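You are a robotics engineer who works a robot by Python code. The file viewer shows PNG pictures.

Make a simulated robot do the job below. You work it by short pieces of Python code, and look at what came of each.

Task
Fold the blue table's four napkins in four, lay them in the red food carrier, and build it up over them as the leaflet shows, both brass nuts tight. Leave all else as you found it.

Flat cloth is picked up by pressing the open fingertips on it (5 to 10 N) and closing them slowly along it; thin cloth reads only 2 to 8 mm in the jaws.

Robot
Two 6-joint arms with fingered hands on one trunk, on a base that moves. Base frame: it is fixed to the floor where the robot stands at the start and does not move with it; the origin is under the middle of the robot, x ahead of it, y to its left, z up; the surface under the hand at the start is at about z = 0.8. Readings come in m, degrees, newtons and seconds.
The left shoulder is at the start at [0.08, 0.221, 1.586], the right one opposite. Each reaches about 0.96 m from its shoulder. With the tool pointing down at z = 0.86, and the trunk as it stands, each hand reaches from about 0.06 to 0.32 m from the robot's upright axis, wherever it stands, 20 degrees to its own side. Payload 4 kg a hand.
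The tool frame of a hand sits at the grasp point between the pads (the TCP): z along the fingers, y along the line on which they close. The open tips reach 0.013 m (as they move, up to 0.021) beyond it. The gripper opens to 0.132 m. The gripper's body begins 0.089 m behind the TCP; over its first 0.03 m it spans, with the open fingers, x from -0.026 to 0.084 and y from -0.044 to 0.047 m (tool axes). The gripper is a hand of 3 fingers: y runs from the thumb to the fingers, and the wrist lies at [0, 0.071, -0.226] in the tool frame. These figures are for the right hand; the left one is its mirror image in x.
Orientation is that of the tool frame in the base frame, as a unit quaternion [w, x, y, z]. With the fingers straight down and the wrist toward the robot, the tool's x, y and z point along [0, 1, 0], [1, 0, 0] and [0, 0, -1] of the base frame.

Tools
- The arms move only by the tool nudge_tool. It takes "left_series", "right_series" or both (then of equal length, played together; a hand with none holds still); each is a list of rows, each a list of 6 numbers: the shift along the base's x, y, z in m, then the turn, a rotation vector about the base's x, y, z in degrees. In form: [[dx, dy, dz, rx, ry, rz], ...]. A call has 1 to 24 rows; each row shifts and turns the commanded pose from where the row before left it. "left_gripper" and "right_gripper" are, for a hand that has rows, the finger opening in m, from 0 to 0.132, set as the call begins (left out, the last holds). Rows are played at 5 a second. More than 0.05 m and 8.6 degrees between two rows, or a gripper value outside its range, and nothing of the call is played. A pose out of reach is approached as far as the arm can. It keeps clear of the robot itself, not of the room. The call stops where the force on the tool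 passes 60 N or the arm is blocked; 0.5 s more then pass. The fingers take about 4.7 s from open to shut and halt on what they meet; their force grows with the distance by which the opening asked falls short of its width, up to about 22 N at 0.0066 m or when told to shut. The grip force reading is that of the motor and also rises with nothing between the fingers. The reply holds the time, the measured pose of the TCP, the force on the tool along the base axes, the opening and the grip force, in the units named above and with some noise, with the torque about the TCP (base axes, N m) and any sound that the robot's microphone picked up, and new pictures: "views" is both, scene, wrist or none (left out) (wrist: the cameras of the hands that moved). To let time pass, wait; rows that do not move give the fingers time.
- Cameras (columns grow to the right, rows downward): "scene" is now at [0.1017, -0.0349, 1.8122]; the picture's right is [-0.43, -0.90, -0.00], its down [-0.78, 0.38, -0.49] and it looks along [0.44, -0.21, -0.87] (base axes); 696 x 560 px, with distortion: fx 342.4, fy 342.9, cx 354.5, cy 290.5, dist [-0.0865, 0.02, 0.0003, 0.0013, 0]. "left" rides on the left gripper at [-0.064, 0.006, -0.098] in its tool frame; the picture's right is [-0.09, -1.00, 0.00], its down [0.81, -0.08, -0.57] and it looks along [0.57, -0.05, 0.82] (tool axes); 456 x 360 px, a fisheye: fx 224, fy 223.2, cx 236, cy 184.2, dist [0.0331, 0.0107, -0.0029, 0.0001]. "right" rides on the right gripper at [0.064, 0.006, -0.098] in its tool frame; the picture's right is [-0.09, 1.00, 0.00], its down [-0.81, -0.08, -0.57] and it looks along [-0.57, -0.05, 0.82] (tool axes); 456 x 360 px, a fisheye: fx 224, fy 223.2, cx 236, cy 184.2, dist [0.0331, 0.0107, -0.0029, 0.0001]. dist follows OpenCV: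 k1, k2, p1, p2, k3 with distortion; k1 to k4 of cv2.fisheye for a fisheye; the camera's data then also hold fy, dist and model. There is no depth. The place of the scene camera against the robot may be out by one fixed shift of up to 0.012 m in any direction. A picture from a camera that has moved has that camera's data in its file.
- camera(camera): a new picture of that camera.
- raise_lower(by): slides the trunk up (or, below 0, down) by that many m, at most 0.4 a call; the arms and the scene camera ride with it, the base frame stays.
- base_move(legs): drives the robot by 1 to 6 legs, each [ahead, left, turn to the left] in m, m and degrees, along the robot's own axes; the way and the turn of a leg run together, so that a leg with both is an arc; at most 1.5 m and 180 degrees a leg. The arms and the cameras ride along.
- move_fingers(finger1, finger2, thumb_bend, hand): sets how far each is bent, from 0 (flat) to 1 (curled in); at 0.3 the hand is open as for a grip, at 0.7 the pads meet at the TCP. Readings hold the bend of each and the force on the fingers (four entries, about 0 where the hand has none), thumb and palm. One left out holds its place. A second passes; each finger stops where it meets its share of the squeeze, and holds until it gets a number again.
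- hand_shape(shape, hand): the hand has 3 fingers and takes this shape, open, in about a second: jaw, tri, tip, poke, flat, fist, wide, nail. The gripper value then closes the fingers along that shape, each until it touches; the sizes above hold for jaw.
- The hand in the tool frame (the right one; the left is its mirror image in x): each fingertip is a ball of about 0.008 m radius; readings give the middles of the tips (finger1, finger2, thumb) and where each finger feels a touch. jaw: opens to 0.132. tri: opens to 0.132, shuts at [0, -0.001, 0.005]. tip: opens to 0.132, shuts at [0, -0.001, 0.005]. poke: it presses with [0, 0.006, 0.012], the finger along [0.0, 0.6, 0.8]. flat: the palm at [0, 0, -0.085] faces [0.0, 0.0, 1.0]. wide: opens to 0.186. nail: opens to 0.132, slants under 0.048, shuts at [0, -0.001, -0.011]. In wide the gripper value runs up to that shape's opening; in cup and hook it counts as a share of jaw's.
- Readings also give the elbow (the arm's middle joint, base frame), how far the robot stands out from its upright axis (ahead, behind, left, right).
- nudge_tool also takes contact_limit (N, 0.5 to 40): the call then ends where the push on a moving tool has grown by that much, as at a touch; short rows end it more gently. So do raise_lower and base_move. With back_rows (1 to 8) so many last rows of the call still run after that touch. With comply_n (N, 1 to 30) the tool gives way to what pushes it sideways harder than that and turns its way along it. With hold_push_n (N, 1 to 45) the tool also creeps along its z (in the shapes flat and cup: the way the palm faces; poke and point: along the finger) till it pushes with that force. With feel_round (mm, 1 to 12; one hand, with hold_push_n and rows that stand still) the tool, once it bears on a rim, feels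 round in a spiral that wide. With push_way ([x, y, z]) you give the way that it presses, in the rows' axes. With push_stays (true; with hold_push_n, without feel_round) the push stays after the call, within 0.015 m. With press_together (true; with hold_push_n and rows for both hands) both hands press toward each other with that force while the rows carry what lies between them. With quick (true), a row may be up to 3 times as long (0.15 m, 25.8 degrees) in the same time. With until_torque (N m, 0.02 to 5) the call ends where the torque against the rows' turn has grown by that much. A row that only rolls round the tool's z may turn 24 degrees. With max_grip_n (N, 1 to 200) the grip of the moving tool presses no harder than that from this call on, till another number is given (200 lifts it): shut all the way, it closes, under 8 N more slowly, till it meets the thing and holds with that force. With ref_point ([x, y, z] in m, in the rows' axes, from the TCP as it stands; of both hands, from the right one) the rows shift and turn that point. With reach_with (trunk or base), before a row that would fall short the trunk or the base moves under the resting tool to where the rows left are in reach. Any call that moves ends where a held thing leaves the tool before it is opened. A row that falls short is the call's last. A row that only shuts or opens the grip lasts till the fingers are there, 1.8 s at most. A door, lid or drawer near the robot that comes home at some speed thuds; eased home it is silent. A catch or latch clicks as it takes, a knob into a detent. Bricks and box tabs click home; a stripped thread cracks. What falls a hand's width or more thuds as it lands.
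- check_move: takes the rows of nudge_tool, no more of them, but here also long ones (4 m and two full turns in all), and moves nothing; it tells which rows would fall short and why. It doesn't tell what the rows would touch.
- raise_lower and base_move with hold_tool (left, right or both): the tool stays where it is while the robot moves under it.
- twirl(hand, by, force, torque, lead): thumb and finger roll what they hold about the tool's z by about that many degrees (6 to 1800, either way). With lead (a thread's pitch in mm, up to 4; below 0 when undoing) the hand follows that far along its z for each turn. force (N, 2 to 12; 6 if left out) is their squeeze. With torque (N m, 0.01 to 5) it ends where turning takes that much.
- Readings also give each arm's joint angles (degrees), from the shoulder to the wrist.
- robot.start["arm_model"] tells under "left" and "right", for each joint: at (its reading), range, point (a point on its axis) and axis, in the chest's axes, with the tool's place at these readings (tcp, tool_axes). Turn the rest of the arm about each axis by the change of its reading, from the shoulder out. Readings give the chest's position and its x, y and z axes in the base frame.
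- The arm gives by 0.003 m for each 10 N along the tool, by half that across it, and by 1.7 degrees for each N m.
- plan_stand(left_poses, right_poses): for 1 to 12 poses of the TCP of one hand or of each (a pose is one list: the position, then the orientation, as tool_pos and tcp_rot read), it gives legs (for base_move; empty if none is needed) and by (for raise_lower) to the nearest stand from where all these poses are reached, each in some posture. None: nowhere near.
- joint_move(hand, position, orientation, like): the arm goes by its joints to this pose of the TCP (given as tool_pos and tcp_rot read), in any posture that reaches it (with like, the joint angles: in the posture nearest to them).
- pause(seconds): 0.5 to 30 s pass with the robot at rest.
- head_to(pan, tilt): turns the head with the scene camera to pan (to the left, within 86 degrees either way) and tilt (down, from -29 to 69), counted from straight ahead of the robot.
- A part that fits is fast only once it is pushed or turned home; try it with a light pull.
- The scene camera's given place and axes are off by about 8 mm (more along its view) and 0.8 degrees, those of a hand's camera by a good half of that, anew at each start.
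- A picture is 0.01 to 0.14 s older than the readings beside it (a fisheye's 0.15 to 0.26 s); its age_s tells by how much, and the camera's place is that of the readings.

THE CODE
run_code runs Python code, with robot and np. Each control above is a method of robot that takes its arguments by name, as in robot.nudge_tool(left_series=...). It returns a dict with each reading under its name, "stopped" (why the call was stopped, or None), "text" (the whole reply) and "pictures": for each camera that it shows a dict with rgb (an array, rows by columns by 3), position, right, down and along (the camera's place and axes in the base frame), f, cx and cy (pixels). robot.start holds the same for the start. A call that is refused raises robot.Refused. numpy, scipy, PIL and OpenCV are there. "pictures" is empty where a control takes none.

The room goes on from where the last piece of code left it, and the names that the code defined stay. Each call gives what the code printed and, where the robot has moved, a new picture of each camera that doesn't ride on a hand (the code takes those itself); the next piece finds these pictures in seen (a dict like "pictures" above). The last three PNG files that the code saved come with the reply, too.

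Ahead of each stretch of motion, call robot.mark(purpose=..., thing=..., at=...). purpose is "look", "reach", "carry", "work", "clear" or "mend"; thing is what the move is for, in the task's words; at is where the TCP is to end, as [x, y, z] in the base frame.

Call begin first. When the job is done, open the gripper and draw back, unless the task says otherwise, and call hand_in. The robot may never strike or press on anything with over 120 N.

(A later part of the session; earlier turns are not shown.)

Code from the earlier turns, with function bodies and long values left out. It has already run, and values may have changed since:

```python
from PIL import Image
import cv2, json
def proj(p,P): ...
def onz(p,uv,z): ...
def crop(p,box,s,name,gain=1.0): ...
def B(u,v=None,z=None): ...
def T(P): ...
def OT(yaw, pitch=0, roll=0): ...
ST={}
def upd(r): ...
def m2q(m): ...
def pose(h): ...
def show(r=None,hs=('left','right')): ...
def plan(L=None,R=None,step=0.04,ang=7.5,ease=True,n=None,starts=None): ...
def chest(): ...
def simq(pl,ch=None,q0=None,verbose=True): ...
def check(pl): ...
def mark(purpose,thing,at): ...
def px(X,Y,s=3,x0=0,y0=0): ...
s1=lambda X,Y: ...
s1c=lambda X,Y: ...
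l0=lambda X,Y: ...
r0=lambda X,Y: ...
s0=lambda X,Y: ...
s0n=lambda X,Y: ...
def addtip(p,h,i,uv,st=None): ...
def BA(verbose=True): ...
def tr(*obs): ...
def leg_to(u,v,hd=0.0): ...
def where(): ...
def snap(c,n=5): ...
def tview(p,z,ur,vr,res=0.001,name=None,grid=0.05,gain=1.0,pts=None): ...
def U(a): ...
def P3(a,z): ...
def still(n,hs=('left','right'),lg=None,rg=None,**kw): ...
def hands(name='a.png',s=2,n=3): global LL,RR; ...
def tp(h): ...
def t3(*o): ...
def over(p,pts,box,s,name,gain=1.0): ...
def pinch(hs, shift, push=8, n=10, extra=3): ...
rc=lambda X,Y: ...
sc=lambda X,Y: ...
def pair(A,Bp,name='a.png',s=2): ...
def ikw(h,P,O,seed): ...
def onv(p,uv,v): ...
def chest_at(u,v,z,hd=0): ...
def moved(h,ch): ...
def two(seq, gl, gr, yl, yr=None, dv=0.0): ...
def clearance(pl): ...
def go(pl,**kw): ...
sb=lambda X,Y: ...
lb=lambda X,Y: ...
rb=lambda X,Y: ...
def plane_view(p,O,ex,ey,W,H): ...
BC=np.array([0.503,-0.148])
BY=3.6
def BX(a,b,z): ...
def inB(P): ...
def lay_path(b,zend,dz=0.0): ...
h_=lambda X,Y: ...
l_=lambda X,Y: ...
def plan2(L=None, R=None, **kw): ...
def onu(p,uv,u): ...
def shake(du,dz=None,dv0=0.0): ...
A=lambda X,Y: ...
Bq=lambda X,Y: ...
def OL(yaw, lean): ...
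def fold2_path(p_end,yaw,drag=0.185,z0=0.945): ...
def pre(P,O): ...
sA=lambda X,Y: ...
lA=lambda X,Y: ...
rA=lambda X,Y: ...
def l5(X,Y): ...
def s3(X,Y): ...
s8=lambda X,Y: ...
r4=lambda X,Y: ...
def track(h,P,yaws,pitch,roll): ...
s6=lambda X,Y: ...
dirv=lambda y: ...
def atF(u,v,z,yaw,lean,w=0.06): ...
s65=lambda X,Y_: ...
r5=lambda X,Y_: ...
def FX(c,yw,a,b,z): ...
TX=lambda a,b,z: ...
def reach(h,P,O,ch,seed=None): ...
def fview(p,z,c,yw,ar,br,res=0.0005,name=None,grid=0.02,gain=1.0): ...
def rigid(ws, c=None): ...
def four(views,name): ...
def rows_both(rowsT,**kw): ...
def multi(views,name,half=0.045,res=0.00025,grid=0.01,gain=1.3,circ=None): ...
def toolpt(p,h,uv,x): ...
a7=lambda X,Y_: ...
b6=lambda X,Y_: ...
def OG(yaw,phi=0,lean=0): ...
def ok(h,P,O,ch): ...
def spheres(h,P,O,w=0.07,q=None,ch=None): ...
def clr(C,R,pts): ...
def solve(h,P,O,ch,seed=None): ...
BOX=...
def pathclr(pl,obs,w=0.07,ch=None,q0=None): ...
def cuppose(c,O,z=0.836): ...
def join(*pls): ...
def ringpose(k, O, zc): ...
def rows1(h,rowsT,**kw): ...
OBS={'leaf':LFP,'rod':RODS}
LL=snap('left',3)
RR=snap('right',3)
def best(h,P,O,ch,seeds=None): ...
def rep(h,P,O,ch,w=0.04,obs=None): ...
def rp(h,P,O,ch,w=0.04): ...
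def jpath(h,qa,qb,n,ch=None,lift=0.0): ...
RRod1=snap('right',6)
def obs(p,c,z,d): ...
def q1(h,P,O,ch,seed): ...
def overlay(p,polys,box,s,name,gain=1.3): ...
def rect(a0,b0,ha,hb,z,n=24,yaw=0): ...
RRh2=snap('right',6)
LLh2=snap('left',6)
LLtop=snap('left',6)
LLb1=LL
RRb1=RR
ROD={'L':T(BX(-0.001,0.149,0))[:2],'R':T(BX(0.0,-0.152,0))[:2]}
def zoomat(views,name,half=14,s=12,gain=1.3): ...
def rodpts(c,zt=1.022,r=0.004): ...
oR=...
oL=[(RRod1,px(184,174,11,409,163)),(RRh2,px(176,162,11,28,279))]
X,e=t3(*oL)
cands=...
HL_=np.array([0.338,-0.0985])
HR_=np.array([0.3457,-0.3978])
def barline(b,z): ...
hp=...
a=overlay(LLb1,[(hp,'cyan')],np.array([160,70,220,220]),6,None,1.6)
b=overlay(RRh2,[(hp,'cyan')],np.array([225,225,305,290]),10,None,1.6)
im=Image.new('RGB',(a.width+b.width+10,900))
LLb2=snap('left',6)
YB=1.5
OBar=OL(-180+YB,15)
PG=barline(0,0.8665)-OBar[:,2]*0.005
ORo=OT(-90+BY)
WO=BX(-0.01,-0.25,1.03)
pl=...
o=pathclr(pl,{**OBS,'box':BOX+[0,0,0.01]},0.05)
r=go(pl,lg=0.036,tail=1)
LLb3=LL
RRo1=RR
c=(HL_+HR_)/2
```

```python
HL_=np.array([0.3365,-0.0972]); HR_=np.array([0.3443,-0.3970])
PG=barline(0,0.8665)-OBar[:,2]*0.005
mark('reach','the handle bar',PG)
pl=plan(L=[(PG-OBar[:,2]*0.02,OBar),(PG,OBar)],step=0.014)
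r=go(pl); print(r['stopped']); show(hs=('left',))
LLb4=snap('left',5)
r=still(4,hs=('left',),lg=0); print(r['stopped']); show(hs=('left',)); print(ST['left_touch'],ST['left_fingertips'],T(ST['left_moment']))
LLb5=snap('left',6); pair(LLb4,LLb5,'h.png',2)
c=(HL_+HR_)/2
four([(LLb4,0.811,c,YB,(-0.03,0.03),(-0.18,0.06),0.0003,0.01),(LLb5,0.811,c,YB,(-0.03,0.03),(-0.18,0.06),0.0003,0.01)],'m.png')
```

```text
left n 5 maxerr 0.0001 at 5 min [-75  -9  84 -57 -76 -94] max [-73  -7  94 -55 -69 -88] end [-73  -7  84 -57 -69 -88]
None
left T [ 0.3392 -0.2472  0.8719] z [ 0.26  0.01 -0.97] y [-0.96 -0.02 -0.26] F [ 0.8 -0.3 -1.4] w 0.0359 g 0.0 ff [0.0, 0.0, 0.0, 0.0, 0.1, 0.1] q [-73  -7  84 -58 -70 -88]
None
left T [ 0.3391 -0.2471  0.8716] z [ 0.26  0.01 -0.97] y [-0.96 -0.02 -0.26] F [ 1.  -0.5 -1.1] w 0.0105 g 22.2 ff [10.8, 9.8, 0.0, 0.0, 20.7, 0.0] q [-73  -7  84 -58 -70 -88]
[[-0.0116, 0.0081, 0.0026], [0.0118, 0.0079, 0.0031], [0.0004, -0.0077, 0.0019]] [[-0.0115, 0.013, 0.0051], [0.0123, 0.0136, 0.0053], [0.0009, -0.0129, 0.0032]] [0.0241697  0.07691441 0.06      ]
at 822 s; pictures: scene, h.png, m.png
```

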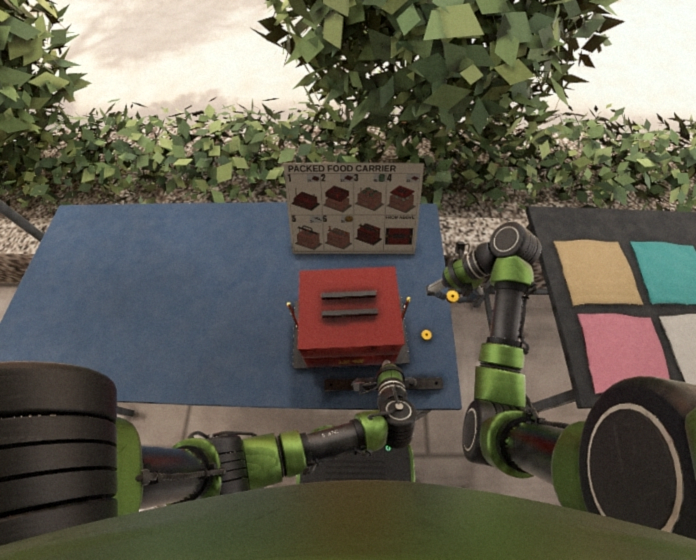

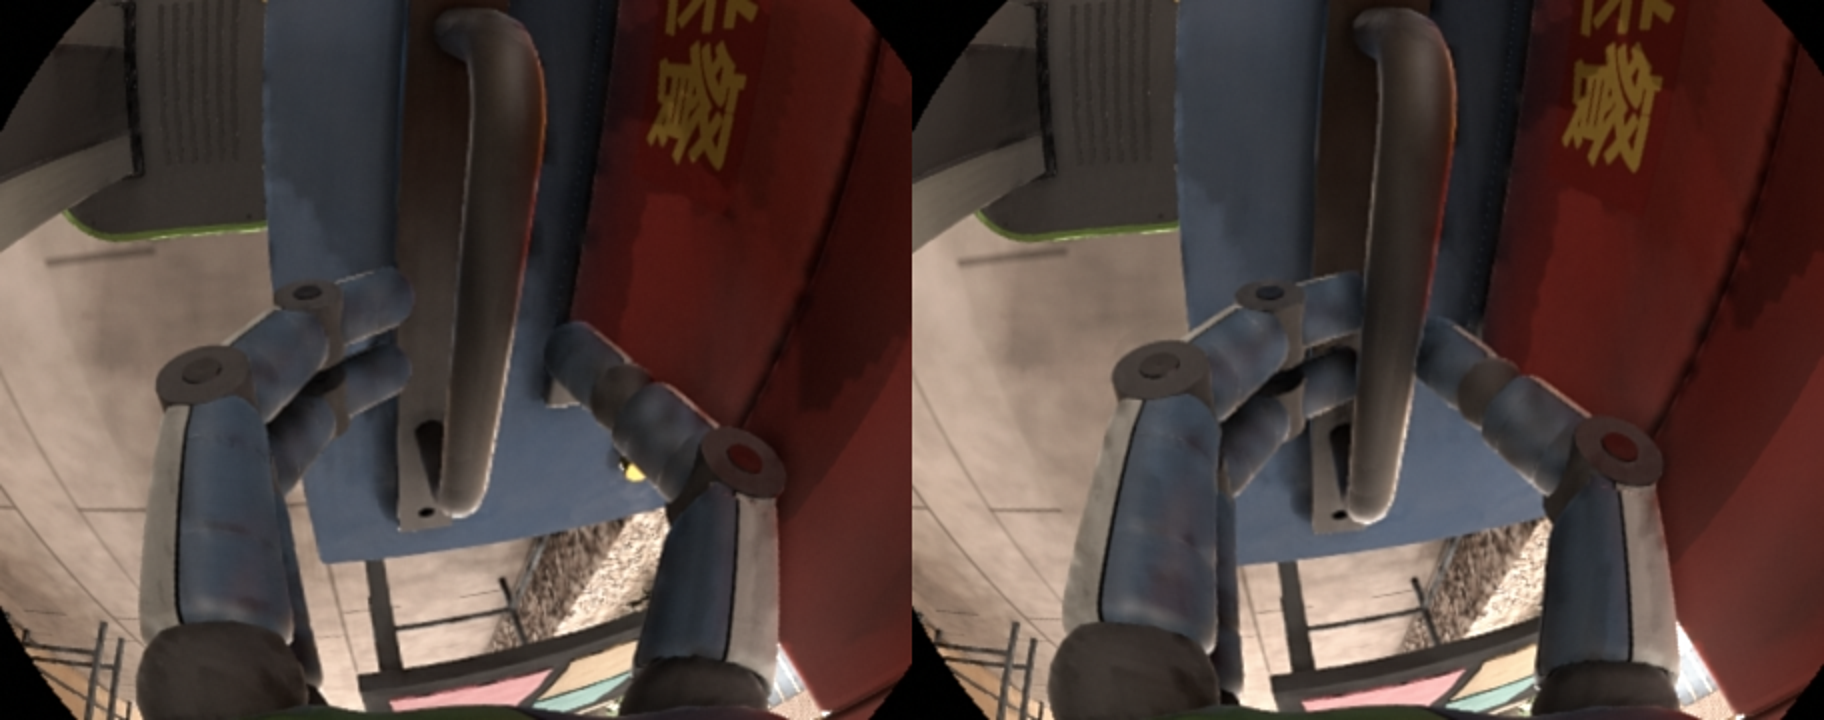

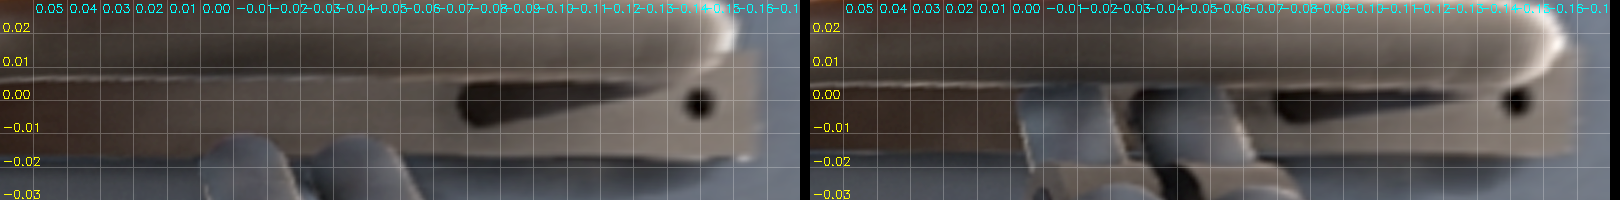

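```python
OBp=OL(-180+BY,14)
offG=pose('left')[0]-barline(0,0.811); print(T(offG))
PH=BX(-0.0014,-0.001,1.0205+0.010+0.014)+offG
PL0=pose('left')[0]
pl=plan(L=[(PL0+B(-0.001,0,0.015),OBar),(B(0.334,-0.235,0.93),OBar),(B(0.335,-0.185,1.05),OL(-180+2.5,14.5)),(B(0.36,-0.16,1.105),OBp),(B(0.42,-0.15,1.112),OBp),(PH+[0,0,0.004],OBp),(PH,OBp)],step=0.032)
Pg,Og=pose('left')
BARP=np.array([(barline(b,z)+B(da,0,0)-Pg)@Og for b in np.linspace(-0.167,0.167,30) for z in(0.801,0.811) for da in(-0.016,0.016)])
ch=chest(); Cr,Rr=spheres('right',*pose('right'),0.03,np.array(ST['right_joint angles'],float),ch); m=[9,9,9]
for P,O in zip(pl['left']['P'],pl['left']['O']):
    W=T(P+BARP@O.T); m=np.minimum(m,[np.linalg.norm(W[:,None]-OBS['rod'][None],axis=2).min(),np.linalg.norm(W[:,None]-(BOX+[0,0,0.01])[None],axis=2).min(),clr(Cr,Rr,W)])
print(m); pathclr(pl,{**OBS,'box':BOX+[0,0,0.01]},0.012); cl=clearance(pl); assert cl>0.135 and m.min()>0.01
mark('carry','the handle bar, over both rods',PH)
r=go(pl,tail=1); print(r['stopped']); show(); print(T(ST['left_moment']))
hands('h.png',n=8); LLc1=LL; RRc1=RR; Sc1=snap('scene',10)
crop(Sc1,(275,265,435,345),9,'m.png',1.5)
```

```text
[-1.26976623e-03 -2.76280455e-05  6.06000000e-02]
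[0.01719642 0.0324851  0.03902247]
{'left': {'leaf': 0.379, 'rod': 0.147, 'box': 0.023}}
min axis distance between arms 0.180
left n 14 maxerr 0.0000 at 10 min [ -73  -18   84  -57  -86 -141] max [-39  -4 133 -34 -70 -88] end [ -39   -4  121  -34  -74 -141]
None
left T [ 0.5011 -0.1485  1.1051] z [ 0.24  0.01 -0.97] y [-0.97 -0.06 -0.24] F [ 1.  -0.4 -2.2] w 0.0108 g 21.9 ff [10.7, 10.8, 0.1, 0.0, 21.1, 0.1] q [ -39   -5  122  -34  -74 -142]
right T [ 0.5082 -0.3992  1.0302] z [ 0.  0. -1.] y [ 0.06 -1.   -0.  ] F [ 0.5  0.6 -1.6] w 0.0227 g 6.3 ff [2.5, 3.0, 0.0, 0.0, 5.3, 0.0] q [  12    3  104   42 -112   90]
[0.03607046 0.06927425 0.04      ]
at 825 s; pictures: scene, h.png, m.png
```

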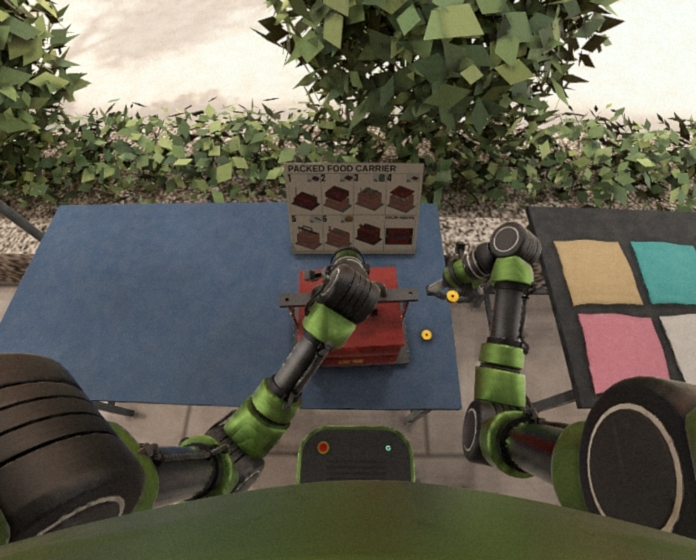

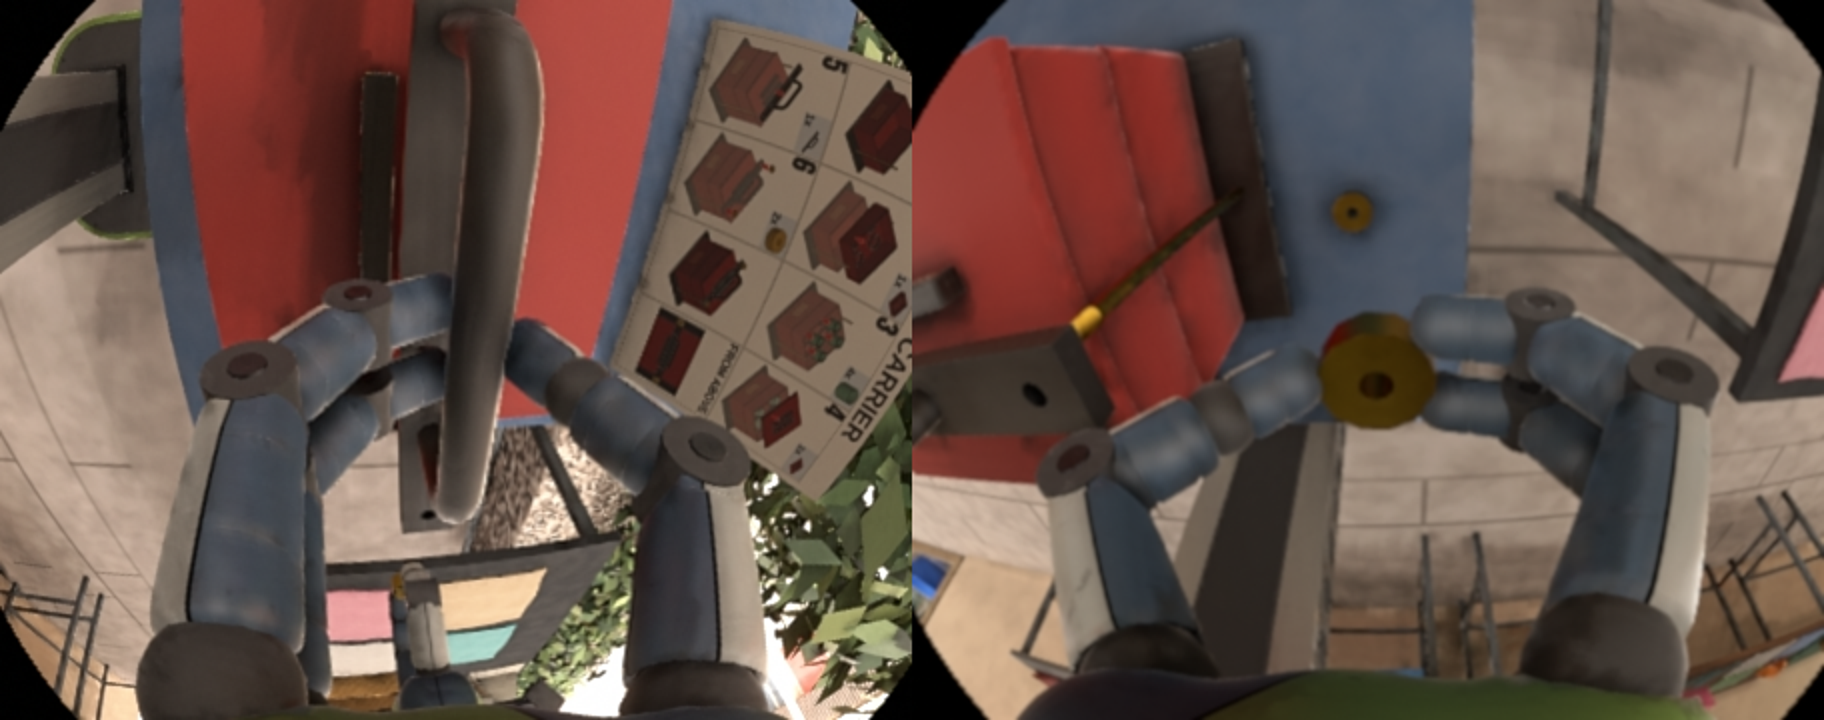

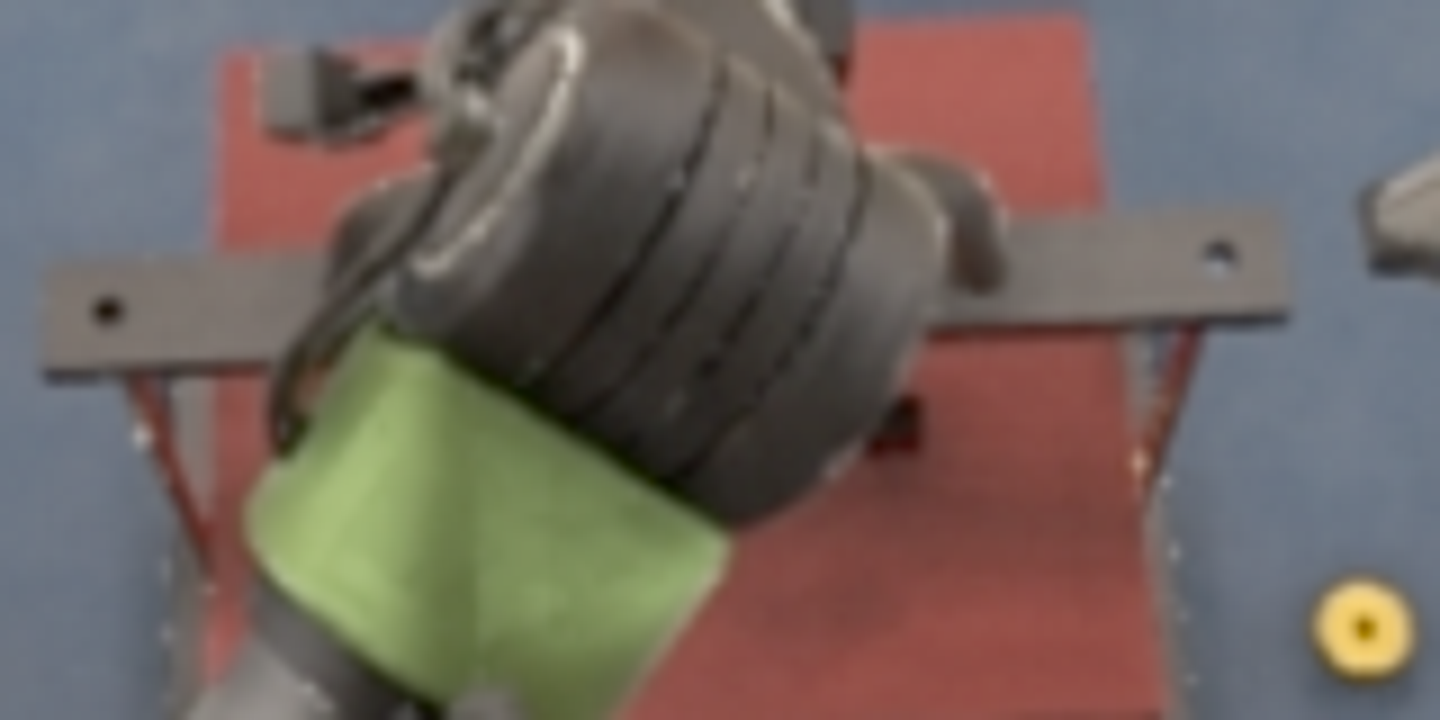

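```python
zb=1.0205+0.024
HRp=T(BX(-0.0014,-0.151,0))[:2]; HLp=T(BX(-0.0014,0.149,0))[:2]
zoomat([(LLc1,rodpts(HRp,zb,0.0045)[:17]),(RRc1,rodpts(HRp,zb,0.0045)[:17]),(RRo1,rodpts(HRp,1.0205,0.003)),(LLtop,rodpts(HRp,1.0205,0.003)),(Sc1,rodpts(HLp,zb,0.0045)),(Sc1,rodpts(HRp,zb,0.0045)),(RRc1,rodpts(HRp,1.0205,0.003)),(LLb5,rodpts(HR_,0.811,0.0045)[:17])],'m.png',half=12,s=15,gain=1.5)
four([(LLc1,zb,BC,BY,(-0.03,0.03),(-0.18,0.10),0.00025,0.01)],'m2.png')
four([(Sc1,zb,BC,BY,(-0.03,0.03),(-0.18,0.18),0.00025,0.01)],'m3.png')
```

```text
at 825 s; pictures: m.png, m2.png, m3.png
```

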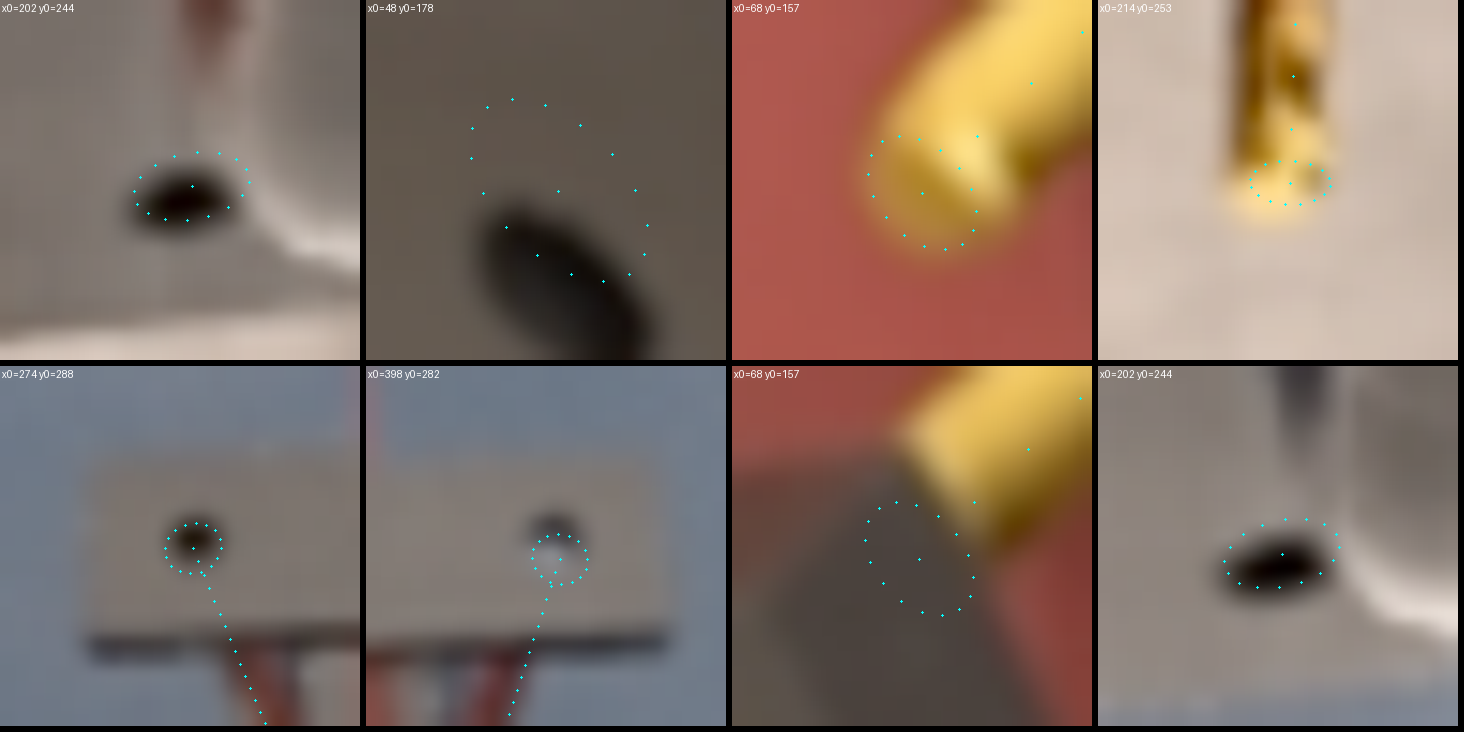

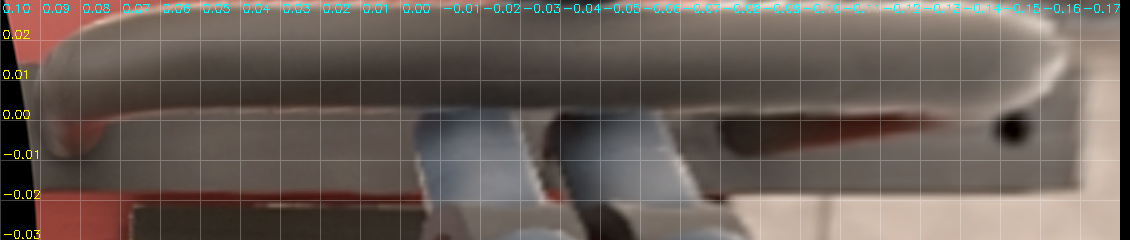

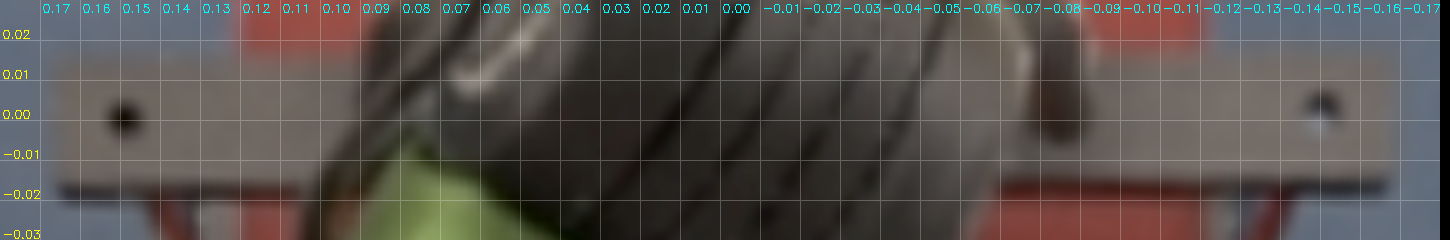

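```python
def blob(p,uv,half=9,dark=True,fr=0.5):
    x,y=int(round(uv[0])),int(round(uv[1])); a=p['rgb'][y-half:y+half+1,x-half:x+half+1].astype(float).sum(2)
    a=cv2.resize(a,None,fx=8,fy=8,interpolation=cv2.INTER_CUBIC)
    bg=np.median(a); v=(bg-a) if dark else (a-bg); m=(v>fr*v.max()).astype(np.uint8)
    n,lab=cv2.connectedComponents(m); k=lab.flat[np.argmax(v)]; ys,xs=np.nonzero(lab==k)
    return np.array([x-half+(xs.mean()+0.5)/8-0.5,y-half+(ys.mean()+0.5)/8-0.5])
hl=blob(LLc1,px(182,202,15,202,244),5); hr=blob(RRc1,px(199,293,15,48,178),10); print(hl,hr,px(199,293,15,48,178))
X,e=t3((LLc1,hl),(RRc1,hr)); print('hole',inB(B(X)).round(4),e)
rr=px(193,200,15,68,157); rl=px(177,197,15,214,253)
X2,e=t3((LLtop,rl),(RRo1,rr)); print('rod',inB(B(X2)).round(4),e)
for nm,p,uv,z in (('hole L',LLc1,hl,X[2]),('hole R',RRc1,hr,X[2]),('rod L',LLtop,rl,X2[2]),('rod R',RRo1,rr,X2[2])): print(nm,inB(onz(p,uv,z))[0].round(4))
sl=blob(Sc1,px(193,173,15,274,288),4); print('scene left hole',inB(onz(Sc1,sl,1.0455))[0].round(4))
print(inB(pose('left')[0]))
# edge directions in the left picture
def edgefit(p,z,a0,brs,wid=0.004,sign=0):
    out=[]
    for b in brs:
        aa=np.arange(a0-wid,a0+wid,0.0001); prof=0
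        for db in np.linspace(-0.004,0.004,9):
            uv=proj(p,np.array([BX(a,b+db,z) for a in aa])).astype(np.float32)
            prof=prof+cv2.remap(p['rgb'].astype(np.float32),uv[None,:,0],uv[None,:,1],cv2.INTER_CUBIC)[0]
        g=np.linalg.norm(np.gradient(prof,axis=0),axis=1); g=np.convolve(g,np.ones(7)/7,'same'); out.append((b,aa[np.argmax(g)]))
    out=np.array(out); k=np.polyfit(out[:,0],out[:,1],1); return out.round(4).tolist(),round(-np.degrees(k[0]),2),round(k[1],4)
print('bar front edge',edgefit(LLc1,1.0455,-0.0178,[0.09,0.07,0.05,0.03,0.01,-0.09,-0.11,-0.13,-0.15],0.002))
print('lid back edge',edgefit(LLc1,0.992,0.108,[0.08,0.06,0.04,0.02,0,-0.02,-0.04]))
print('lid front edge',edgefit(LLc1,0.992,-0.112,[0.08,0.06,0.04,0.02,0,-0.02,-0.04]))
print('scene lid back',edgefit(Sc1,0.992,0.110,[0.12,0.11,-0.06,-0.08,-0.1,-0.12]))
print('scene lid front',edgefit(Sc1,0.992,-0.110,[0.04,0.02,0,-0.02,-0.04,-0.06,-0.08,-0.1,-0.12]))
print('scene bar back',edgefit(Sc1,1.0455,0.017,[0.16,0.14,0.115,0.1,-0.1,-0.11,-0.14,-0.16]))
print('scene bar front',edgefit(Sc1,1.0455,-0.015,[0.16,0.15,0.135,0.12,-0.08,-0.1,-0.12,-0.14,-0.16],0.003))
```

```text
[213.67021173 257.07483489] [ 60.90124783 196.94990587] (60.8, 197.06666666666666)
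hole [-0.0036 -0.1508  1.0466] [0.0011, 0.0011]
rod [-0.0019 -0.1517  1.0212] [0.0005, 0.0005]
hole L [-0.0026 -0.15    1.0466]
hole R [-0.0048 -0.1508  1.0466]
rod L [-0.0025 -0.152   1.0212]
rod R [-0.0014 -0.1517  1.0212]
scene left hole [-2.0000e-04  1.4870e-01  1.0455e+00]
[-1.89677281e-03 -3.33717895e-04  1.10510000e+00]
bar front edge ([[0.09, -0.0182], [0.07, -0.0178], [0.05, -0.018], [0.03, -0.0183], [0.01, -0.0185], [-0.09, -0.0187], [-0.11, -0.0188], [-0.13, -0.0189], [-0.15, -0.0187]], np.float64(-0.21), np.float64(-0.0183))
lid back edge ([[0.08, 0.1098], [0.06, 0.1095], [0.04, 0.1095], [0.02, 0.1094], [0.0, 0.1097], [-0.02, 0.1097], [-0.04, 0.1094]], np.float64(-0.06), np.float64(0.1096))
lid front edge ([[0.08, -0.1083], [0.06, -0.1083], [0.04, -0.1084], [0.02, -0.1083], [0.0, -0.1083], [-0.02, -0.1083], [-0.04, -0.1083]], np.float64(0.01), np.float64(-0.1083))
scene lid back ([[0.12, 0.1109], [0.11, 0.1082], [-0.06, 0.1116], [-0.08, 0.1109], [-0.1, 0.113], [-0.12, 0.112]], np.float64(0.65), np.float64(0.1109))
scene lid front ([[0.04, -0.1101], [0.02, -0.1086], [0.0, -0.1096], [-0.02, -0.108], [-0.04, -0.1088], [-0.06, -0.1074], [-0.08, -0.1084], [-0.1, -0.107], [-0.12, -0.1078]], np.float64(0.81), np.float64(-0.109))
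scene bar back ([[0.16, 0.0166], [0.14, 0.0157], [0.115, 0.0171], [0.1, 0.0166], [-0.1, 0.018], [-0.11, 0.0175], [-0.14, 0.0188], [-0.16, 0.0178]], np.float64(0.34), np.float64(0.0173))
scene bar front ([[0.16, -0.0163], [0.15, -0.0161], [0.135, -0.0164], [0.12, -0.0158], [-0.08, -0.0139], [-0.1, -0.0149], [-0.12, -0.0154], [-0.14, -0.0142], [-0.16, -0.0151]], np.float64(0.3), np.float64(-0.0154))
at 825 s; pictures: none, as the robot has not moved
```

```python
def dB(da,db,dz): return BX(da,db,dz)-BX(0,0,0)
def rowsB(h,rows,**kw):
    rr=[list(dB(*x[:3)))+[0,0,(x[3] if len(x)>3 else 0)] for x in rows] if False else [list(dB(*x[:3]))+[0,0,(x[3] if len(x)>3 else 0)] for x in rows]
    return upd(robot.nudge_tool(**{h+'_series':rr},**kw))
```

```text
Traceback (most recent call last):
  File "code274", line 4
    rr=[list(dB(*x[:3)))+[0,0,(x[3] if len(x)>3 else 0)] for x in rows] if False else [list(dB(*x[:3]))+[0,0,(x[3] if len(x)>3 else 0)] for x in rows]
                     ^
SyntaxError: closing parenthesis ')' does not match opening parenthesis '['
at 825 s; pictures: none, as the robot has not moved
```

```python
def dB(da,db,dz): return BX(da,db,dz)-BX(0,0,0)
def rowsB(h,rows,**kw):
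    rr=[list(dB(*x[:3]))+[0,0,(x[3] if len(x)>3 else 0)] for x in rows]
    return upd(robot.nudge_tool(**{h+'_series':rr},**kw))
mark('carry','the handle bar, onto both rods',pose('left')[0]+dB(0.0022,-0.0008,-0.052))
r=rowsB('left',[(0.0011,-0.0004,-0.005,0.15),(0.0011,-0.0004,-0.005,0.15),(0,0,-0.0024),(0,0,0),(0,0,0)]); print(r['stopped']); show(); print(inB(pose('left')[0]),T(ST['left_moment']))
LLc2=snap('left',8); RRc2=snap('right',8); Sc2=snap('scene',10)
zb=1.0466-(1.1051-pose('left')[0][2]); RT_=(-0.0014,-0.1517); rodR=T(BX(*RT_,0))[:2]
hl=blob(LLc2,hl,5); hr=blob(RRc2,proj(RRc2,BX(*RT_,zb))[0],10)
print(zb,'hole by right cam',inB(onz(RRc2,hr,zb))[0].round(4),'by left',inB(onz(LLc2,hl,zb))[0].round(4))
sl=blob(Sc2,proj(Sc2,BX(0,0.149,zb))[0],4); print('scene left hole',inB(onz(Sc2,sl,zb))[0].round(4))
zoomat([(RRc2,rodpts(rodR,zb,0.0045)),(Sc2,rodpts(HLp,zb,0.0045)),(Sc2,rodpts(HRp,zb,0.0045))],'m.png',half=24,s=10,gain=1.5)
print('bar front edge',edgefit(LLc2,zb,-0.0158,[0.09,0.07,0.05,0.03,0.01,-0.09,-0.11,-0.13,-0.15],0.002))
print('lid back edge',edgefit(LLc2,0.992,0.108,[0.08,0.06,0.04,0.02,0,-0.02,-0.04]))
print('lid front edge',edgefit(LLc2,0.992,-0.110,[0.08,0.06,0.04,0.02,0,-0.02,-0.04]))
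```

```text
None
left T [ 0.5036 -0.1502  1.0929] z [ 0.24  0.01 -0.97] y [-0.97 -0.07 -0.24] F [ 0.6 -0.5 -2.5] w 0.0108 g 21.7 ff [10.6, 10.7, 0.0, 0.0, 21.1, 0.1] q [ -39   -5  119  -35  -73 -140]
right T [ 0.5081 -0.3992  1.0303] z [ 0. -0. -1.] y [ 0.06 -1.    0.  ] F [ 0.6  0.9 -1.6] w 0.0227 g 6.0 ff [2.4, 3.0, 0.0, 0.0, 5.2, 0.0] q [  12    3  104   42 -112   90]
[ 5.11838154e-04 -2.19075672e-03  1.09290000e+00] [0.09006441 0.00940228 0.06      ]
1.0344 hole by right cam [ 0.0031 -0.1545  1.0344] by left [ 0.0011 -0.1518  1.0344]
scene left hole [0.0014 0.1475 1.0344]
bar front edge ([[0.09, -0.0165], [0.07, -0.0164], [0.05, -0.0161], [0.03, -0.016], [0.01, -0.0157], [-0.09, -0.0157], [-0.11, -0.0156], [-0.13, -0.0155], [-0.15, -0.0153]], np.float64(0.23), np.float64(-0.016))
lid back edge ([[0.08, 0.1084], [0.06, 0.1084], [0.04, 0.1085], [0.02, 0.1084], [0.0, 0.1087], [-0.02, 0.1084], [-0.04, 0.1089]], np.float64(0.17), np.float64(0.1086))
lid front edge ([[0.08, -0.1101], [0.06, -0.11], [0.04, -0.1102], [0.02, -0.1099], [0.0, -0.1101], [-0.02, -0.1101], [-0.04, -0.1101]], np.float64(-0.01), np.float64(-0.1101))
at 826 s; pictures: scene, m.png
```

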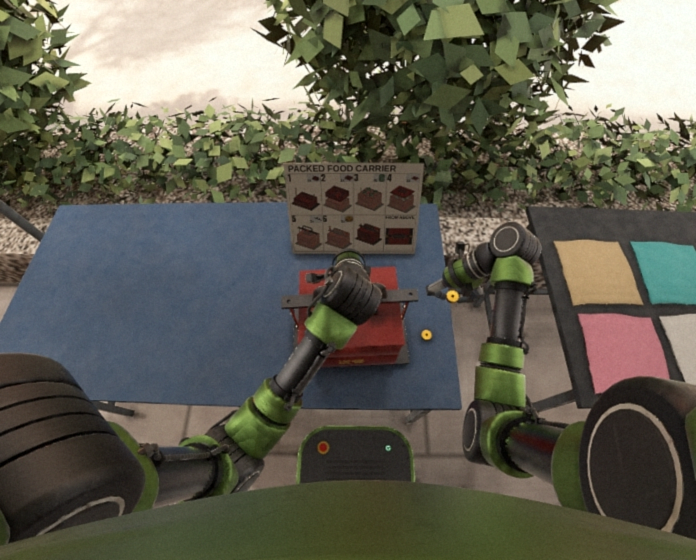

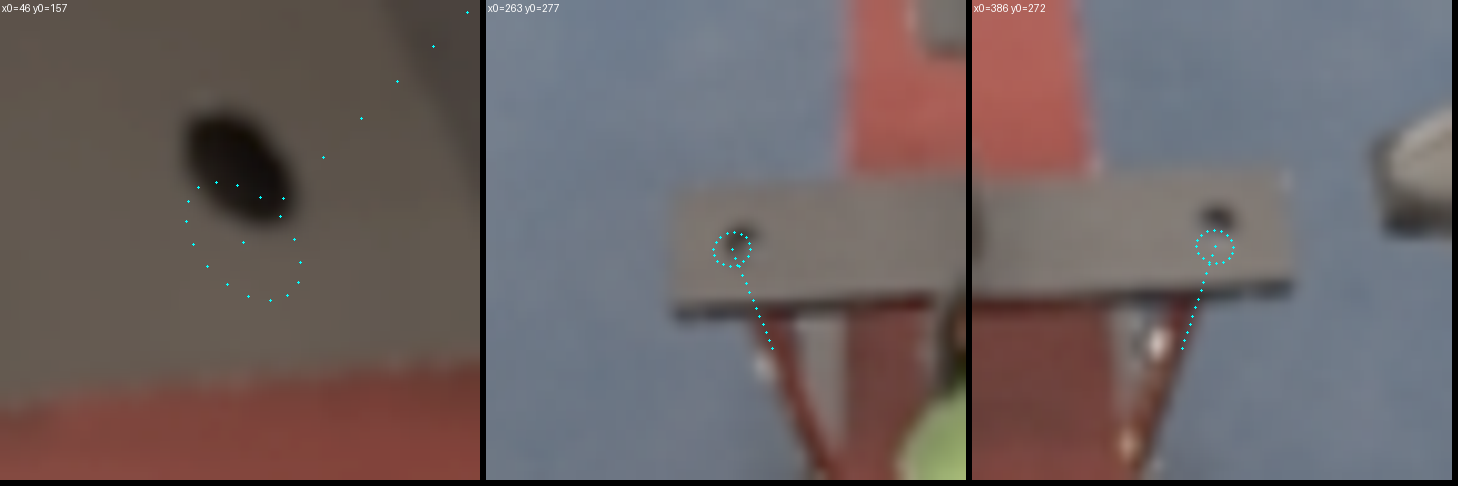

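```python
for nm,p in (('o1',RRo1),('c1',RRc1),('c2',RRc2)):
    n2=blob(p,(220.5,106),4)
    print(nm,T(p['position']).round(4),T(p['along']).round(4),T(p['right']).round(4),'nut2 px',n2.round(2),'->',T(onz(p,n2,0.8138))[0].round(4))
for nm,p in (('c1',LLc1),('c2',LLc2)): print(nm,inB(p['position']).round(4),T(p['along']).round(4),T(p['right']).round(4))
for S_,z in ((Sc1,1.0466),(Sc2,1.0344)):
    print('scene bar back',edgefit(S_,z,0.0185,[0.16,0.14,0.115,0.1,-0.1,-0.11,-0.14,-0.16])[1:],'front',edgefit(S_,z,-0.0135,[0.16,0.15,0.135,0.12,-0.08,-0.1,-0.12,-0.14,-0.16],0.0035)[1:],'lid',edgefit(S_,0.992,-0.110,[0.04,0.02,0,-0.02,-0.04,-0.06,-0.08,-0.1,-0.12])[1:])
four([(RRc1,1.0466,BC,BY,(-0.04,0.05),(-0.19,-0.06),0.00025,0.01),(RRc2,1.0344,BC,BY,(-0.04,0.05),(-0.19,-0.06),0.00025,0.01)],'m.png')
pair(RRc1,RRc2,'h.png',2)
```

```text
o1 [ 0.5731 -0.4052  1.1323] [-0.5696  0.0135 -0.8218] [-0.0292 -0.9996  0.0038] nut2 px [220.05 106.53] -> [ 0.4894 -0.381   0.8138]
c1 [ 0.5733 -0.4055  1.1324] [-0.5703  0.0134 -0.8213] [-0.0292 -0.9996  0.004 ] nut2 px [219.72 105.81] -> [ 0.4903 -0.3809  0.8138]
c2 [ 0.5733 -0.4055  1.1325] [-0.5703  0.0134 -0.8213] [-0.0293 -0.9996  0.0041] nut2 px [220.   105.63] -> [ 0.4905 -0.3813  0.8138]
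c1 [-0.0337  0.0641  1.1969] [ 0.2816 -0.5616 -0.778 ] [0.9595 0.1569 0.2341]
c2 [-0.032   0.062   1.1847] [ 0.287  -0.5592 -0.7778] [0.9579 0.1655 0.2344]
scene bar back (np.float64(0.34), np.float64(0.0167)) front (np.float64(0.29), np.float64(-0.0159)) lid (np.float64(0.81), np.float64(-0.109))
scene bar back (np.float64(0.97), np.float64(0.0189)) front (np.float64(0.86), np.float64(-0.0129)) lid (np.float64(0.91), np.float64(-0.109))
at 826 s; pictures: m.png, h.png
```

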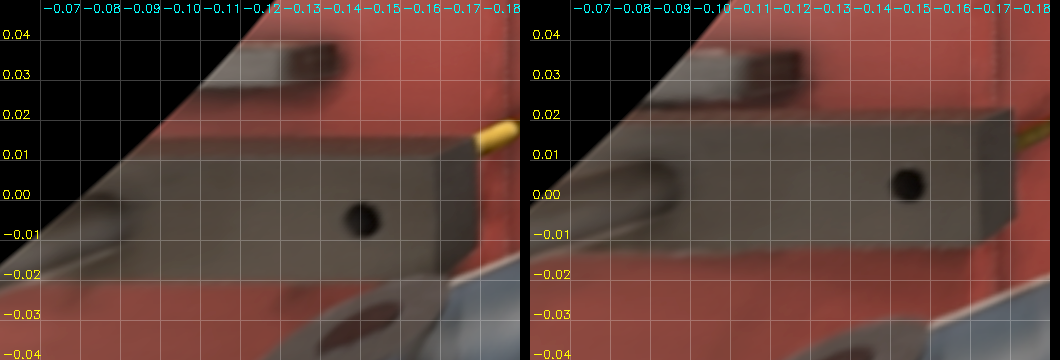

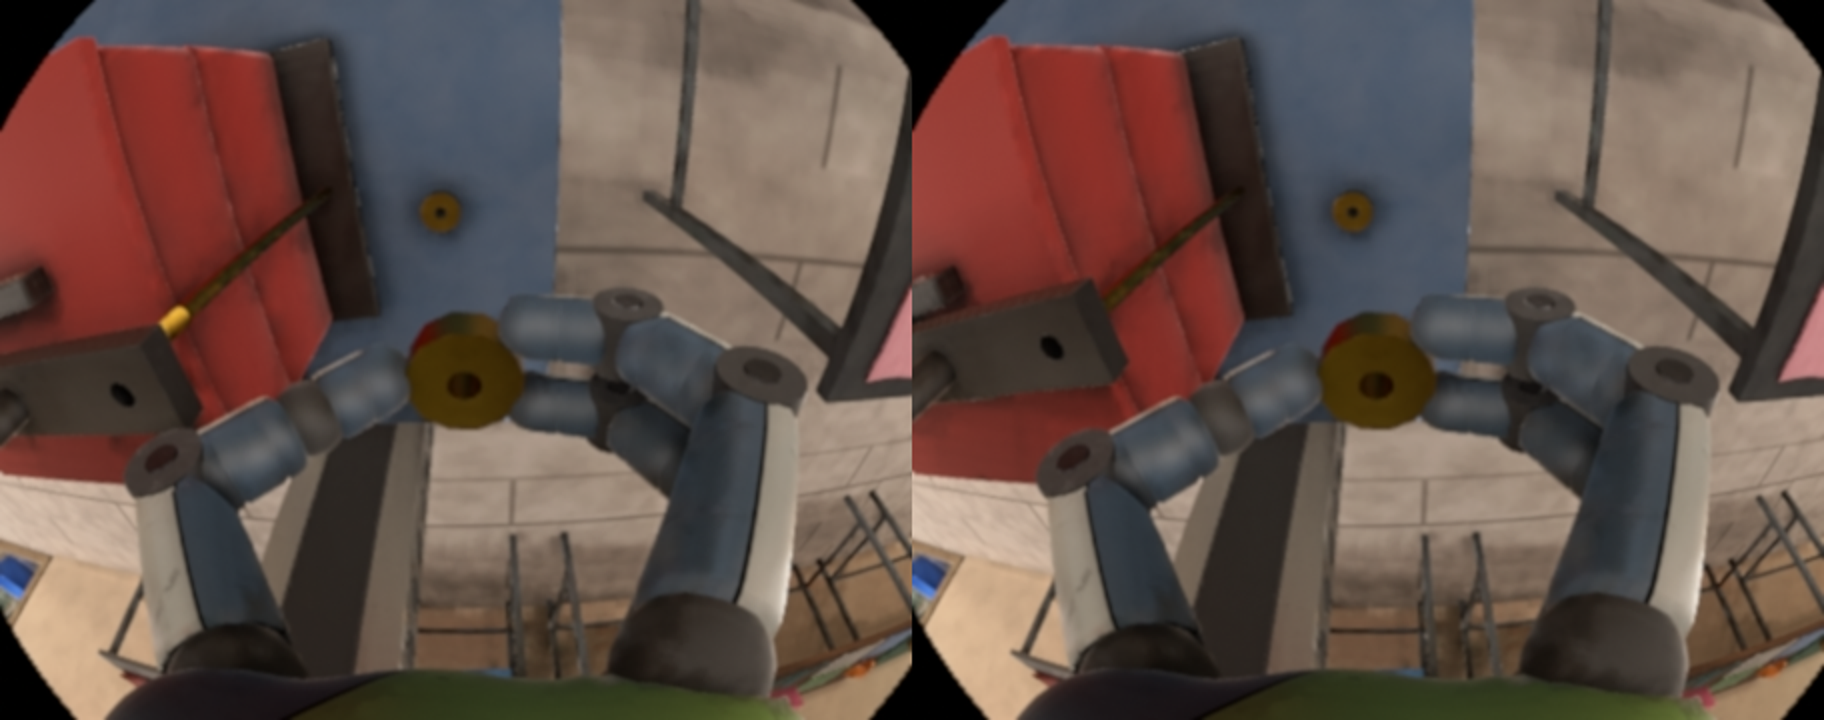

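```python
print([ (k,v) for k,v in RRc2.items() if k in('age_s',)], LLc2.get('age_s'),RRc1.get('age_s'),LLc1.get('age_s'))
r=upd(robot.pause(seconds=0.5)); show(); print(inB(pose('left')[0]))
def measure():
    global LLc,RRc,Sc,hl
    LLc=snap('left',8); RRc=snap('right',8); Sc=snap('scene',10)
    zb=1.0455-(1.1051-pose('left')[0][2])
    hl=blob(LLc,hl,5); hr=blob(RRc,proj(RRc,BX(0,-0.152,zb))[0],12)
    X,e=t3((LLc,hl),(RRc,hr)); print('tri',inB(B(X)).round(4),e,'zb',round(zb,4)); z=X[2]
    print('hole by right cam',inB(onz(RRc,hr,z))[0].round(4),'by left',inB(onz(LLc,hl,z))[0].round(4),hl.round(2))
    sl=blob(Sc,proj(Sc,BX(0,0.148,z))[0],4); sr=blob(Sc,proj(Sc,BX(0.003,-0.151,z))[0],4); print('scene holes',inB(onz(Sc,sl,z))[0].round(4),inB(onz(Sc,sr,z))[0].round(4))
    a0=inB(pose('left')[0])[0]
    print('bar front edge',edgefit(LLc,z,a0-0.0165,[0.09,0.07,0.05,0.03,0.01,-0.09,-0.11,-0.13,-0.15],0.002)[1:])
    print('lid back',edgefit(LLc,0.992,0.108,[0.08,0.06,0.04,0.02,0,-0.02,-0.04])[1:],'front',edgefit(LLc,0.992,-0.110,[0.08,0.06,0.04,0.02,0,-0.02,-0.04])[1:])
    return z
z=measure()
print('LLtop lid back',edgefit(LLtop,0.992,0.108,[0.08,0.06,0.04,0.02,0,-0.02])[1:],'front',edgefit(LLtop,0.992,-0.112,[0.08,0.06,0.04,0.02,0,-0.02])[1:])
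# rod axis in the still right pictures
th=[(RRo1,rodpts(rodR,1.0212,0.004)),(RRc1,rodpts(rodR,1.0212,0.004))]
ax=np.array([B(*rodR,zz) for zz in np.arange(0.82,1.0213,0.01)]+[B(*rodR,1.0212)])
a=overlay(RRo1,[(ax,'cyan')],np.array([60,85,180,185]),6,None,1.5); b=overlay(RRc1,[(ax,'cyan')],np.array([60,85,180,185]),6,None,1.5)
im=Image.new('RGB',(a.width*2+10,a.height)); im.paste(a,(0,0)); im.paste(b,(a.width+10,0)); im.save('m.png')
```

```text
[('age_s', 0.203)] 0.17 0.222 0.155
left T [ 0.5033 -0.1501  1.0928] z [ 0.24  0.01 -0.97] y [-0.97 -0.07 -0.24] F [ 0.9 -0.9 -2.6] w 0.0108 g 22.1 ff [10.6, 10.8, 0.0, 0.0, 21.1, 0.0] q [ -39   -5  119  -35  -73 -140]
right T [ 0.5081 -0.3992  1.0303] z [ 0.  0. -1.] y [ 0.06 -1.   -0.  ] F [ 0.5  0.7 -1.6] w 0.0227 g 6.2 ff [2.5, 3.0, 0.0, 0.1, 5.1, 0.0] q [  12    3  104   42 -112   90]
[ 2.00163906e-04 -2.13728558e-03  1.09280000e+00]
tri [ 0.0022 -0.1535  1.0326] [0.0011, 0.0011] zb 1.0332
hole by right cam [ 0.0032 -0.1534  1.0326] by left [ 0.0012 -0.1542  1.0326] [213.6  257.02]
scene holes [0.002  0.1476 1.0326] [ 0.0056 -0.1526  1.0326]
bar front edge (np.float64(0.25), np.float64(-0.016))
lid back (np.float64(0.27), np.float64(0.109)) front (np.float64(0.01), np.float64(-0.1102))
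LLtop lid back (np.float64(0.0), np.float64(0.1088)) front (np.float64(-2.85), np.float64(-0.1147))
at 827 s; pictures: scene, m.png
```

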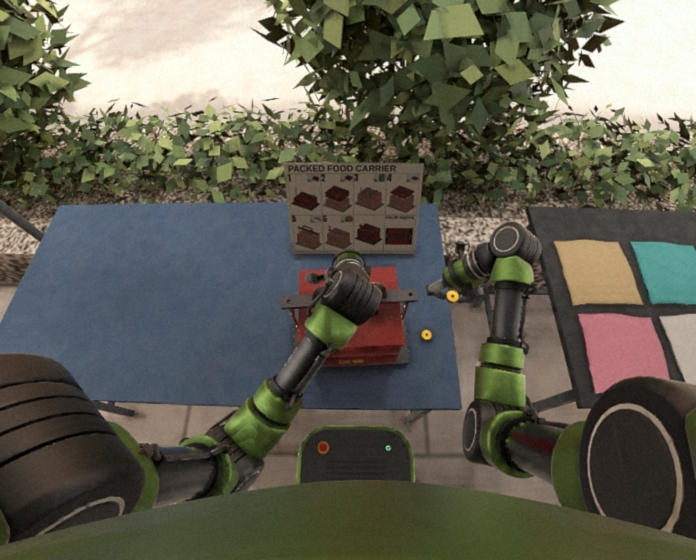

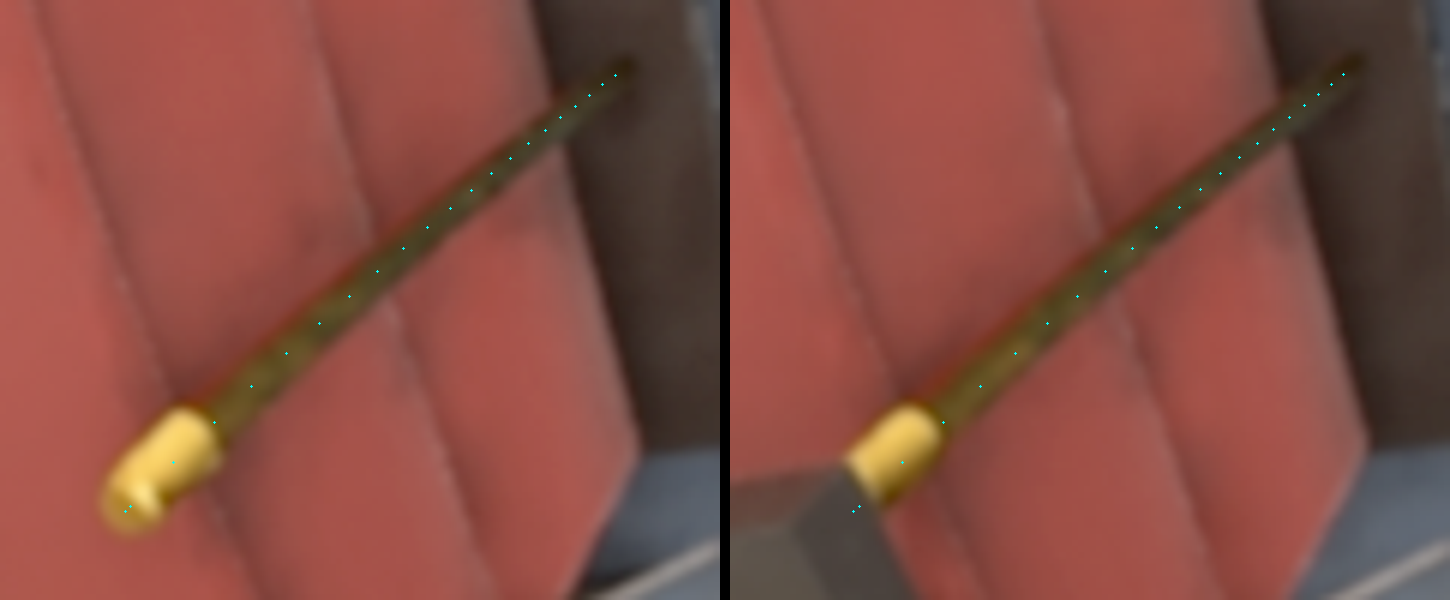

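```python
r=rowsB('left',[(-0.0035,0.0019,0),(0,0,0),(0,0,0),(0,0,0),(0,0,0)]); print(r['stopped']); show(hs=('left',)); print(inB(pose('left')[0]),T(ST['left_moment']),T(ST['left_mean force']))
z=measure()
zoomat([(RRc,rodpts(T(BX(-0.0008,-0.1515,0))[:2],z,0.0045)),(Sc,rodpts(HLp,z,0.0045)),(Sc,rodpts(HRp,z,0.0045))],'m.png',half=24,s=10,gain=1.5)
```

```text
None
left T [ 0.4998 -0.148   1.0926] z [ 0.24  0.01 -0.97] y [-0.97 -0.07 -0.24] F [ 1.1 -0.9 -2.8] w 0.0108 g 21.9 ff [10.6, 10.8, 0.0, 0.1, 21.1, 0.0] q [ -39   -5  120  -35  -73 -140]
[-3.18884805e-03  1.76714842e-04  1.09260000e+00] [0.1010841  0.05274471 0.05      ] [ 0.96058198 -0.65029397 -2.77      ]
tri [-0.0013 -0.1513  1.0325] [0.001, 0.001] zb 1.033
hole by right cam [-2.0000e-04 -1.5120e-01  1.0325e+00] by left [-0.0022 -0.1518  1.0325] [213.59 257.01]
scene holes [-0.0023  0.1493  1.0325] [ 0.004  -0.1508  1.0325]
bar front edge (np.float64(0.26), np.float64(-0.0194))
lid back (np.float64(-0.35), np.float64(0.1086)) front (np.float64(-0.05), np.float64(-0.1102))
at 828 s; pictures: scene, m.png
```

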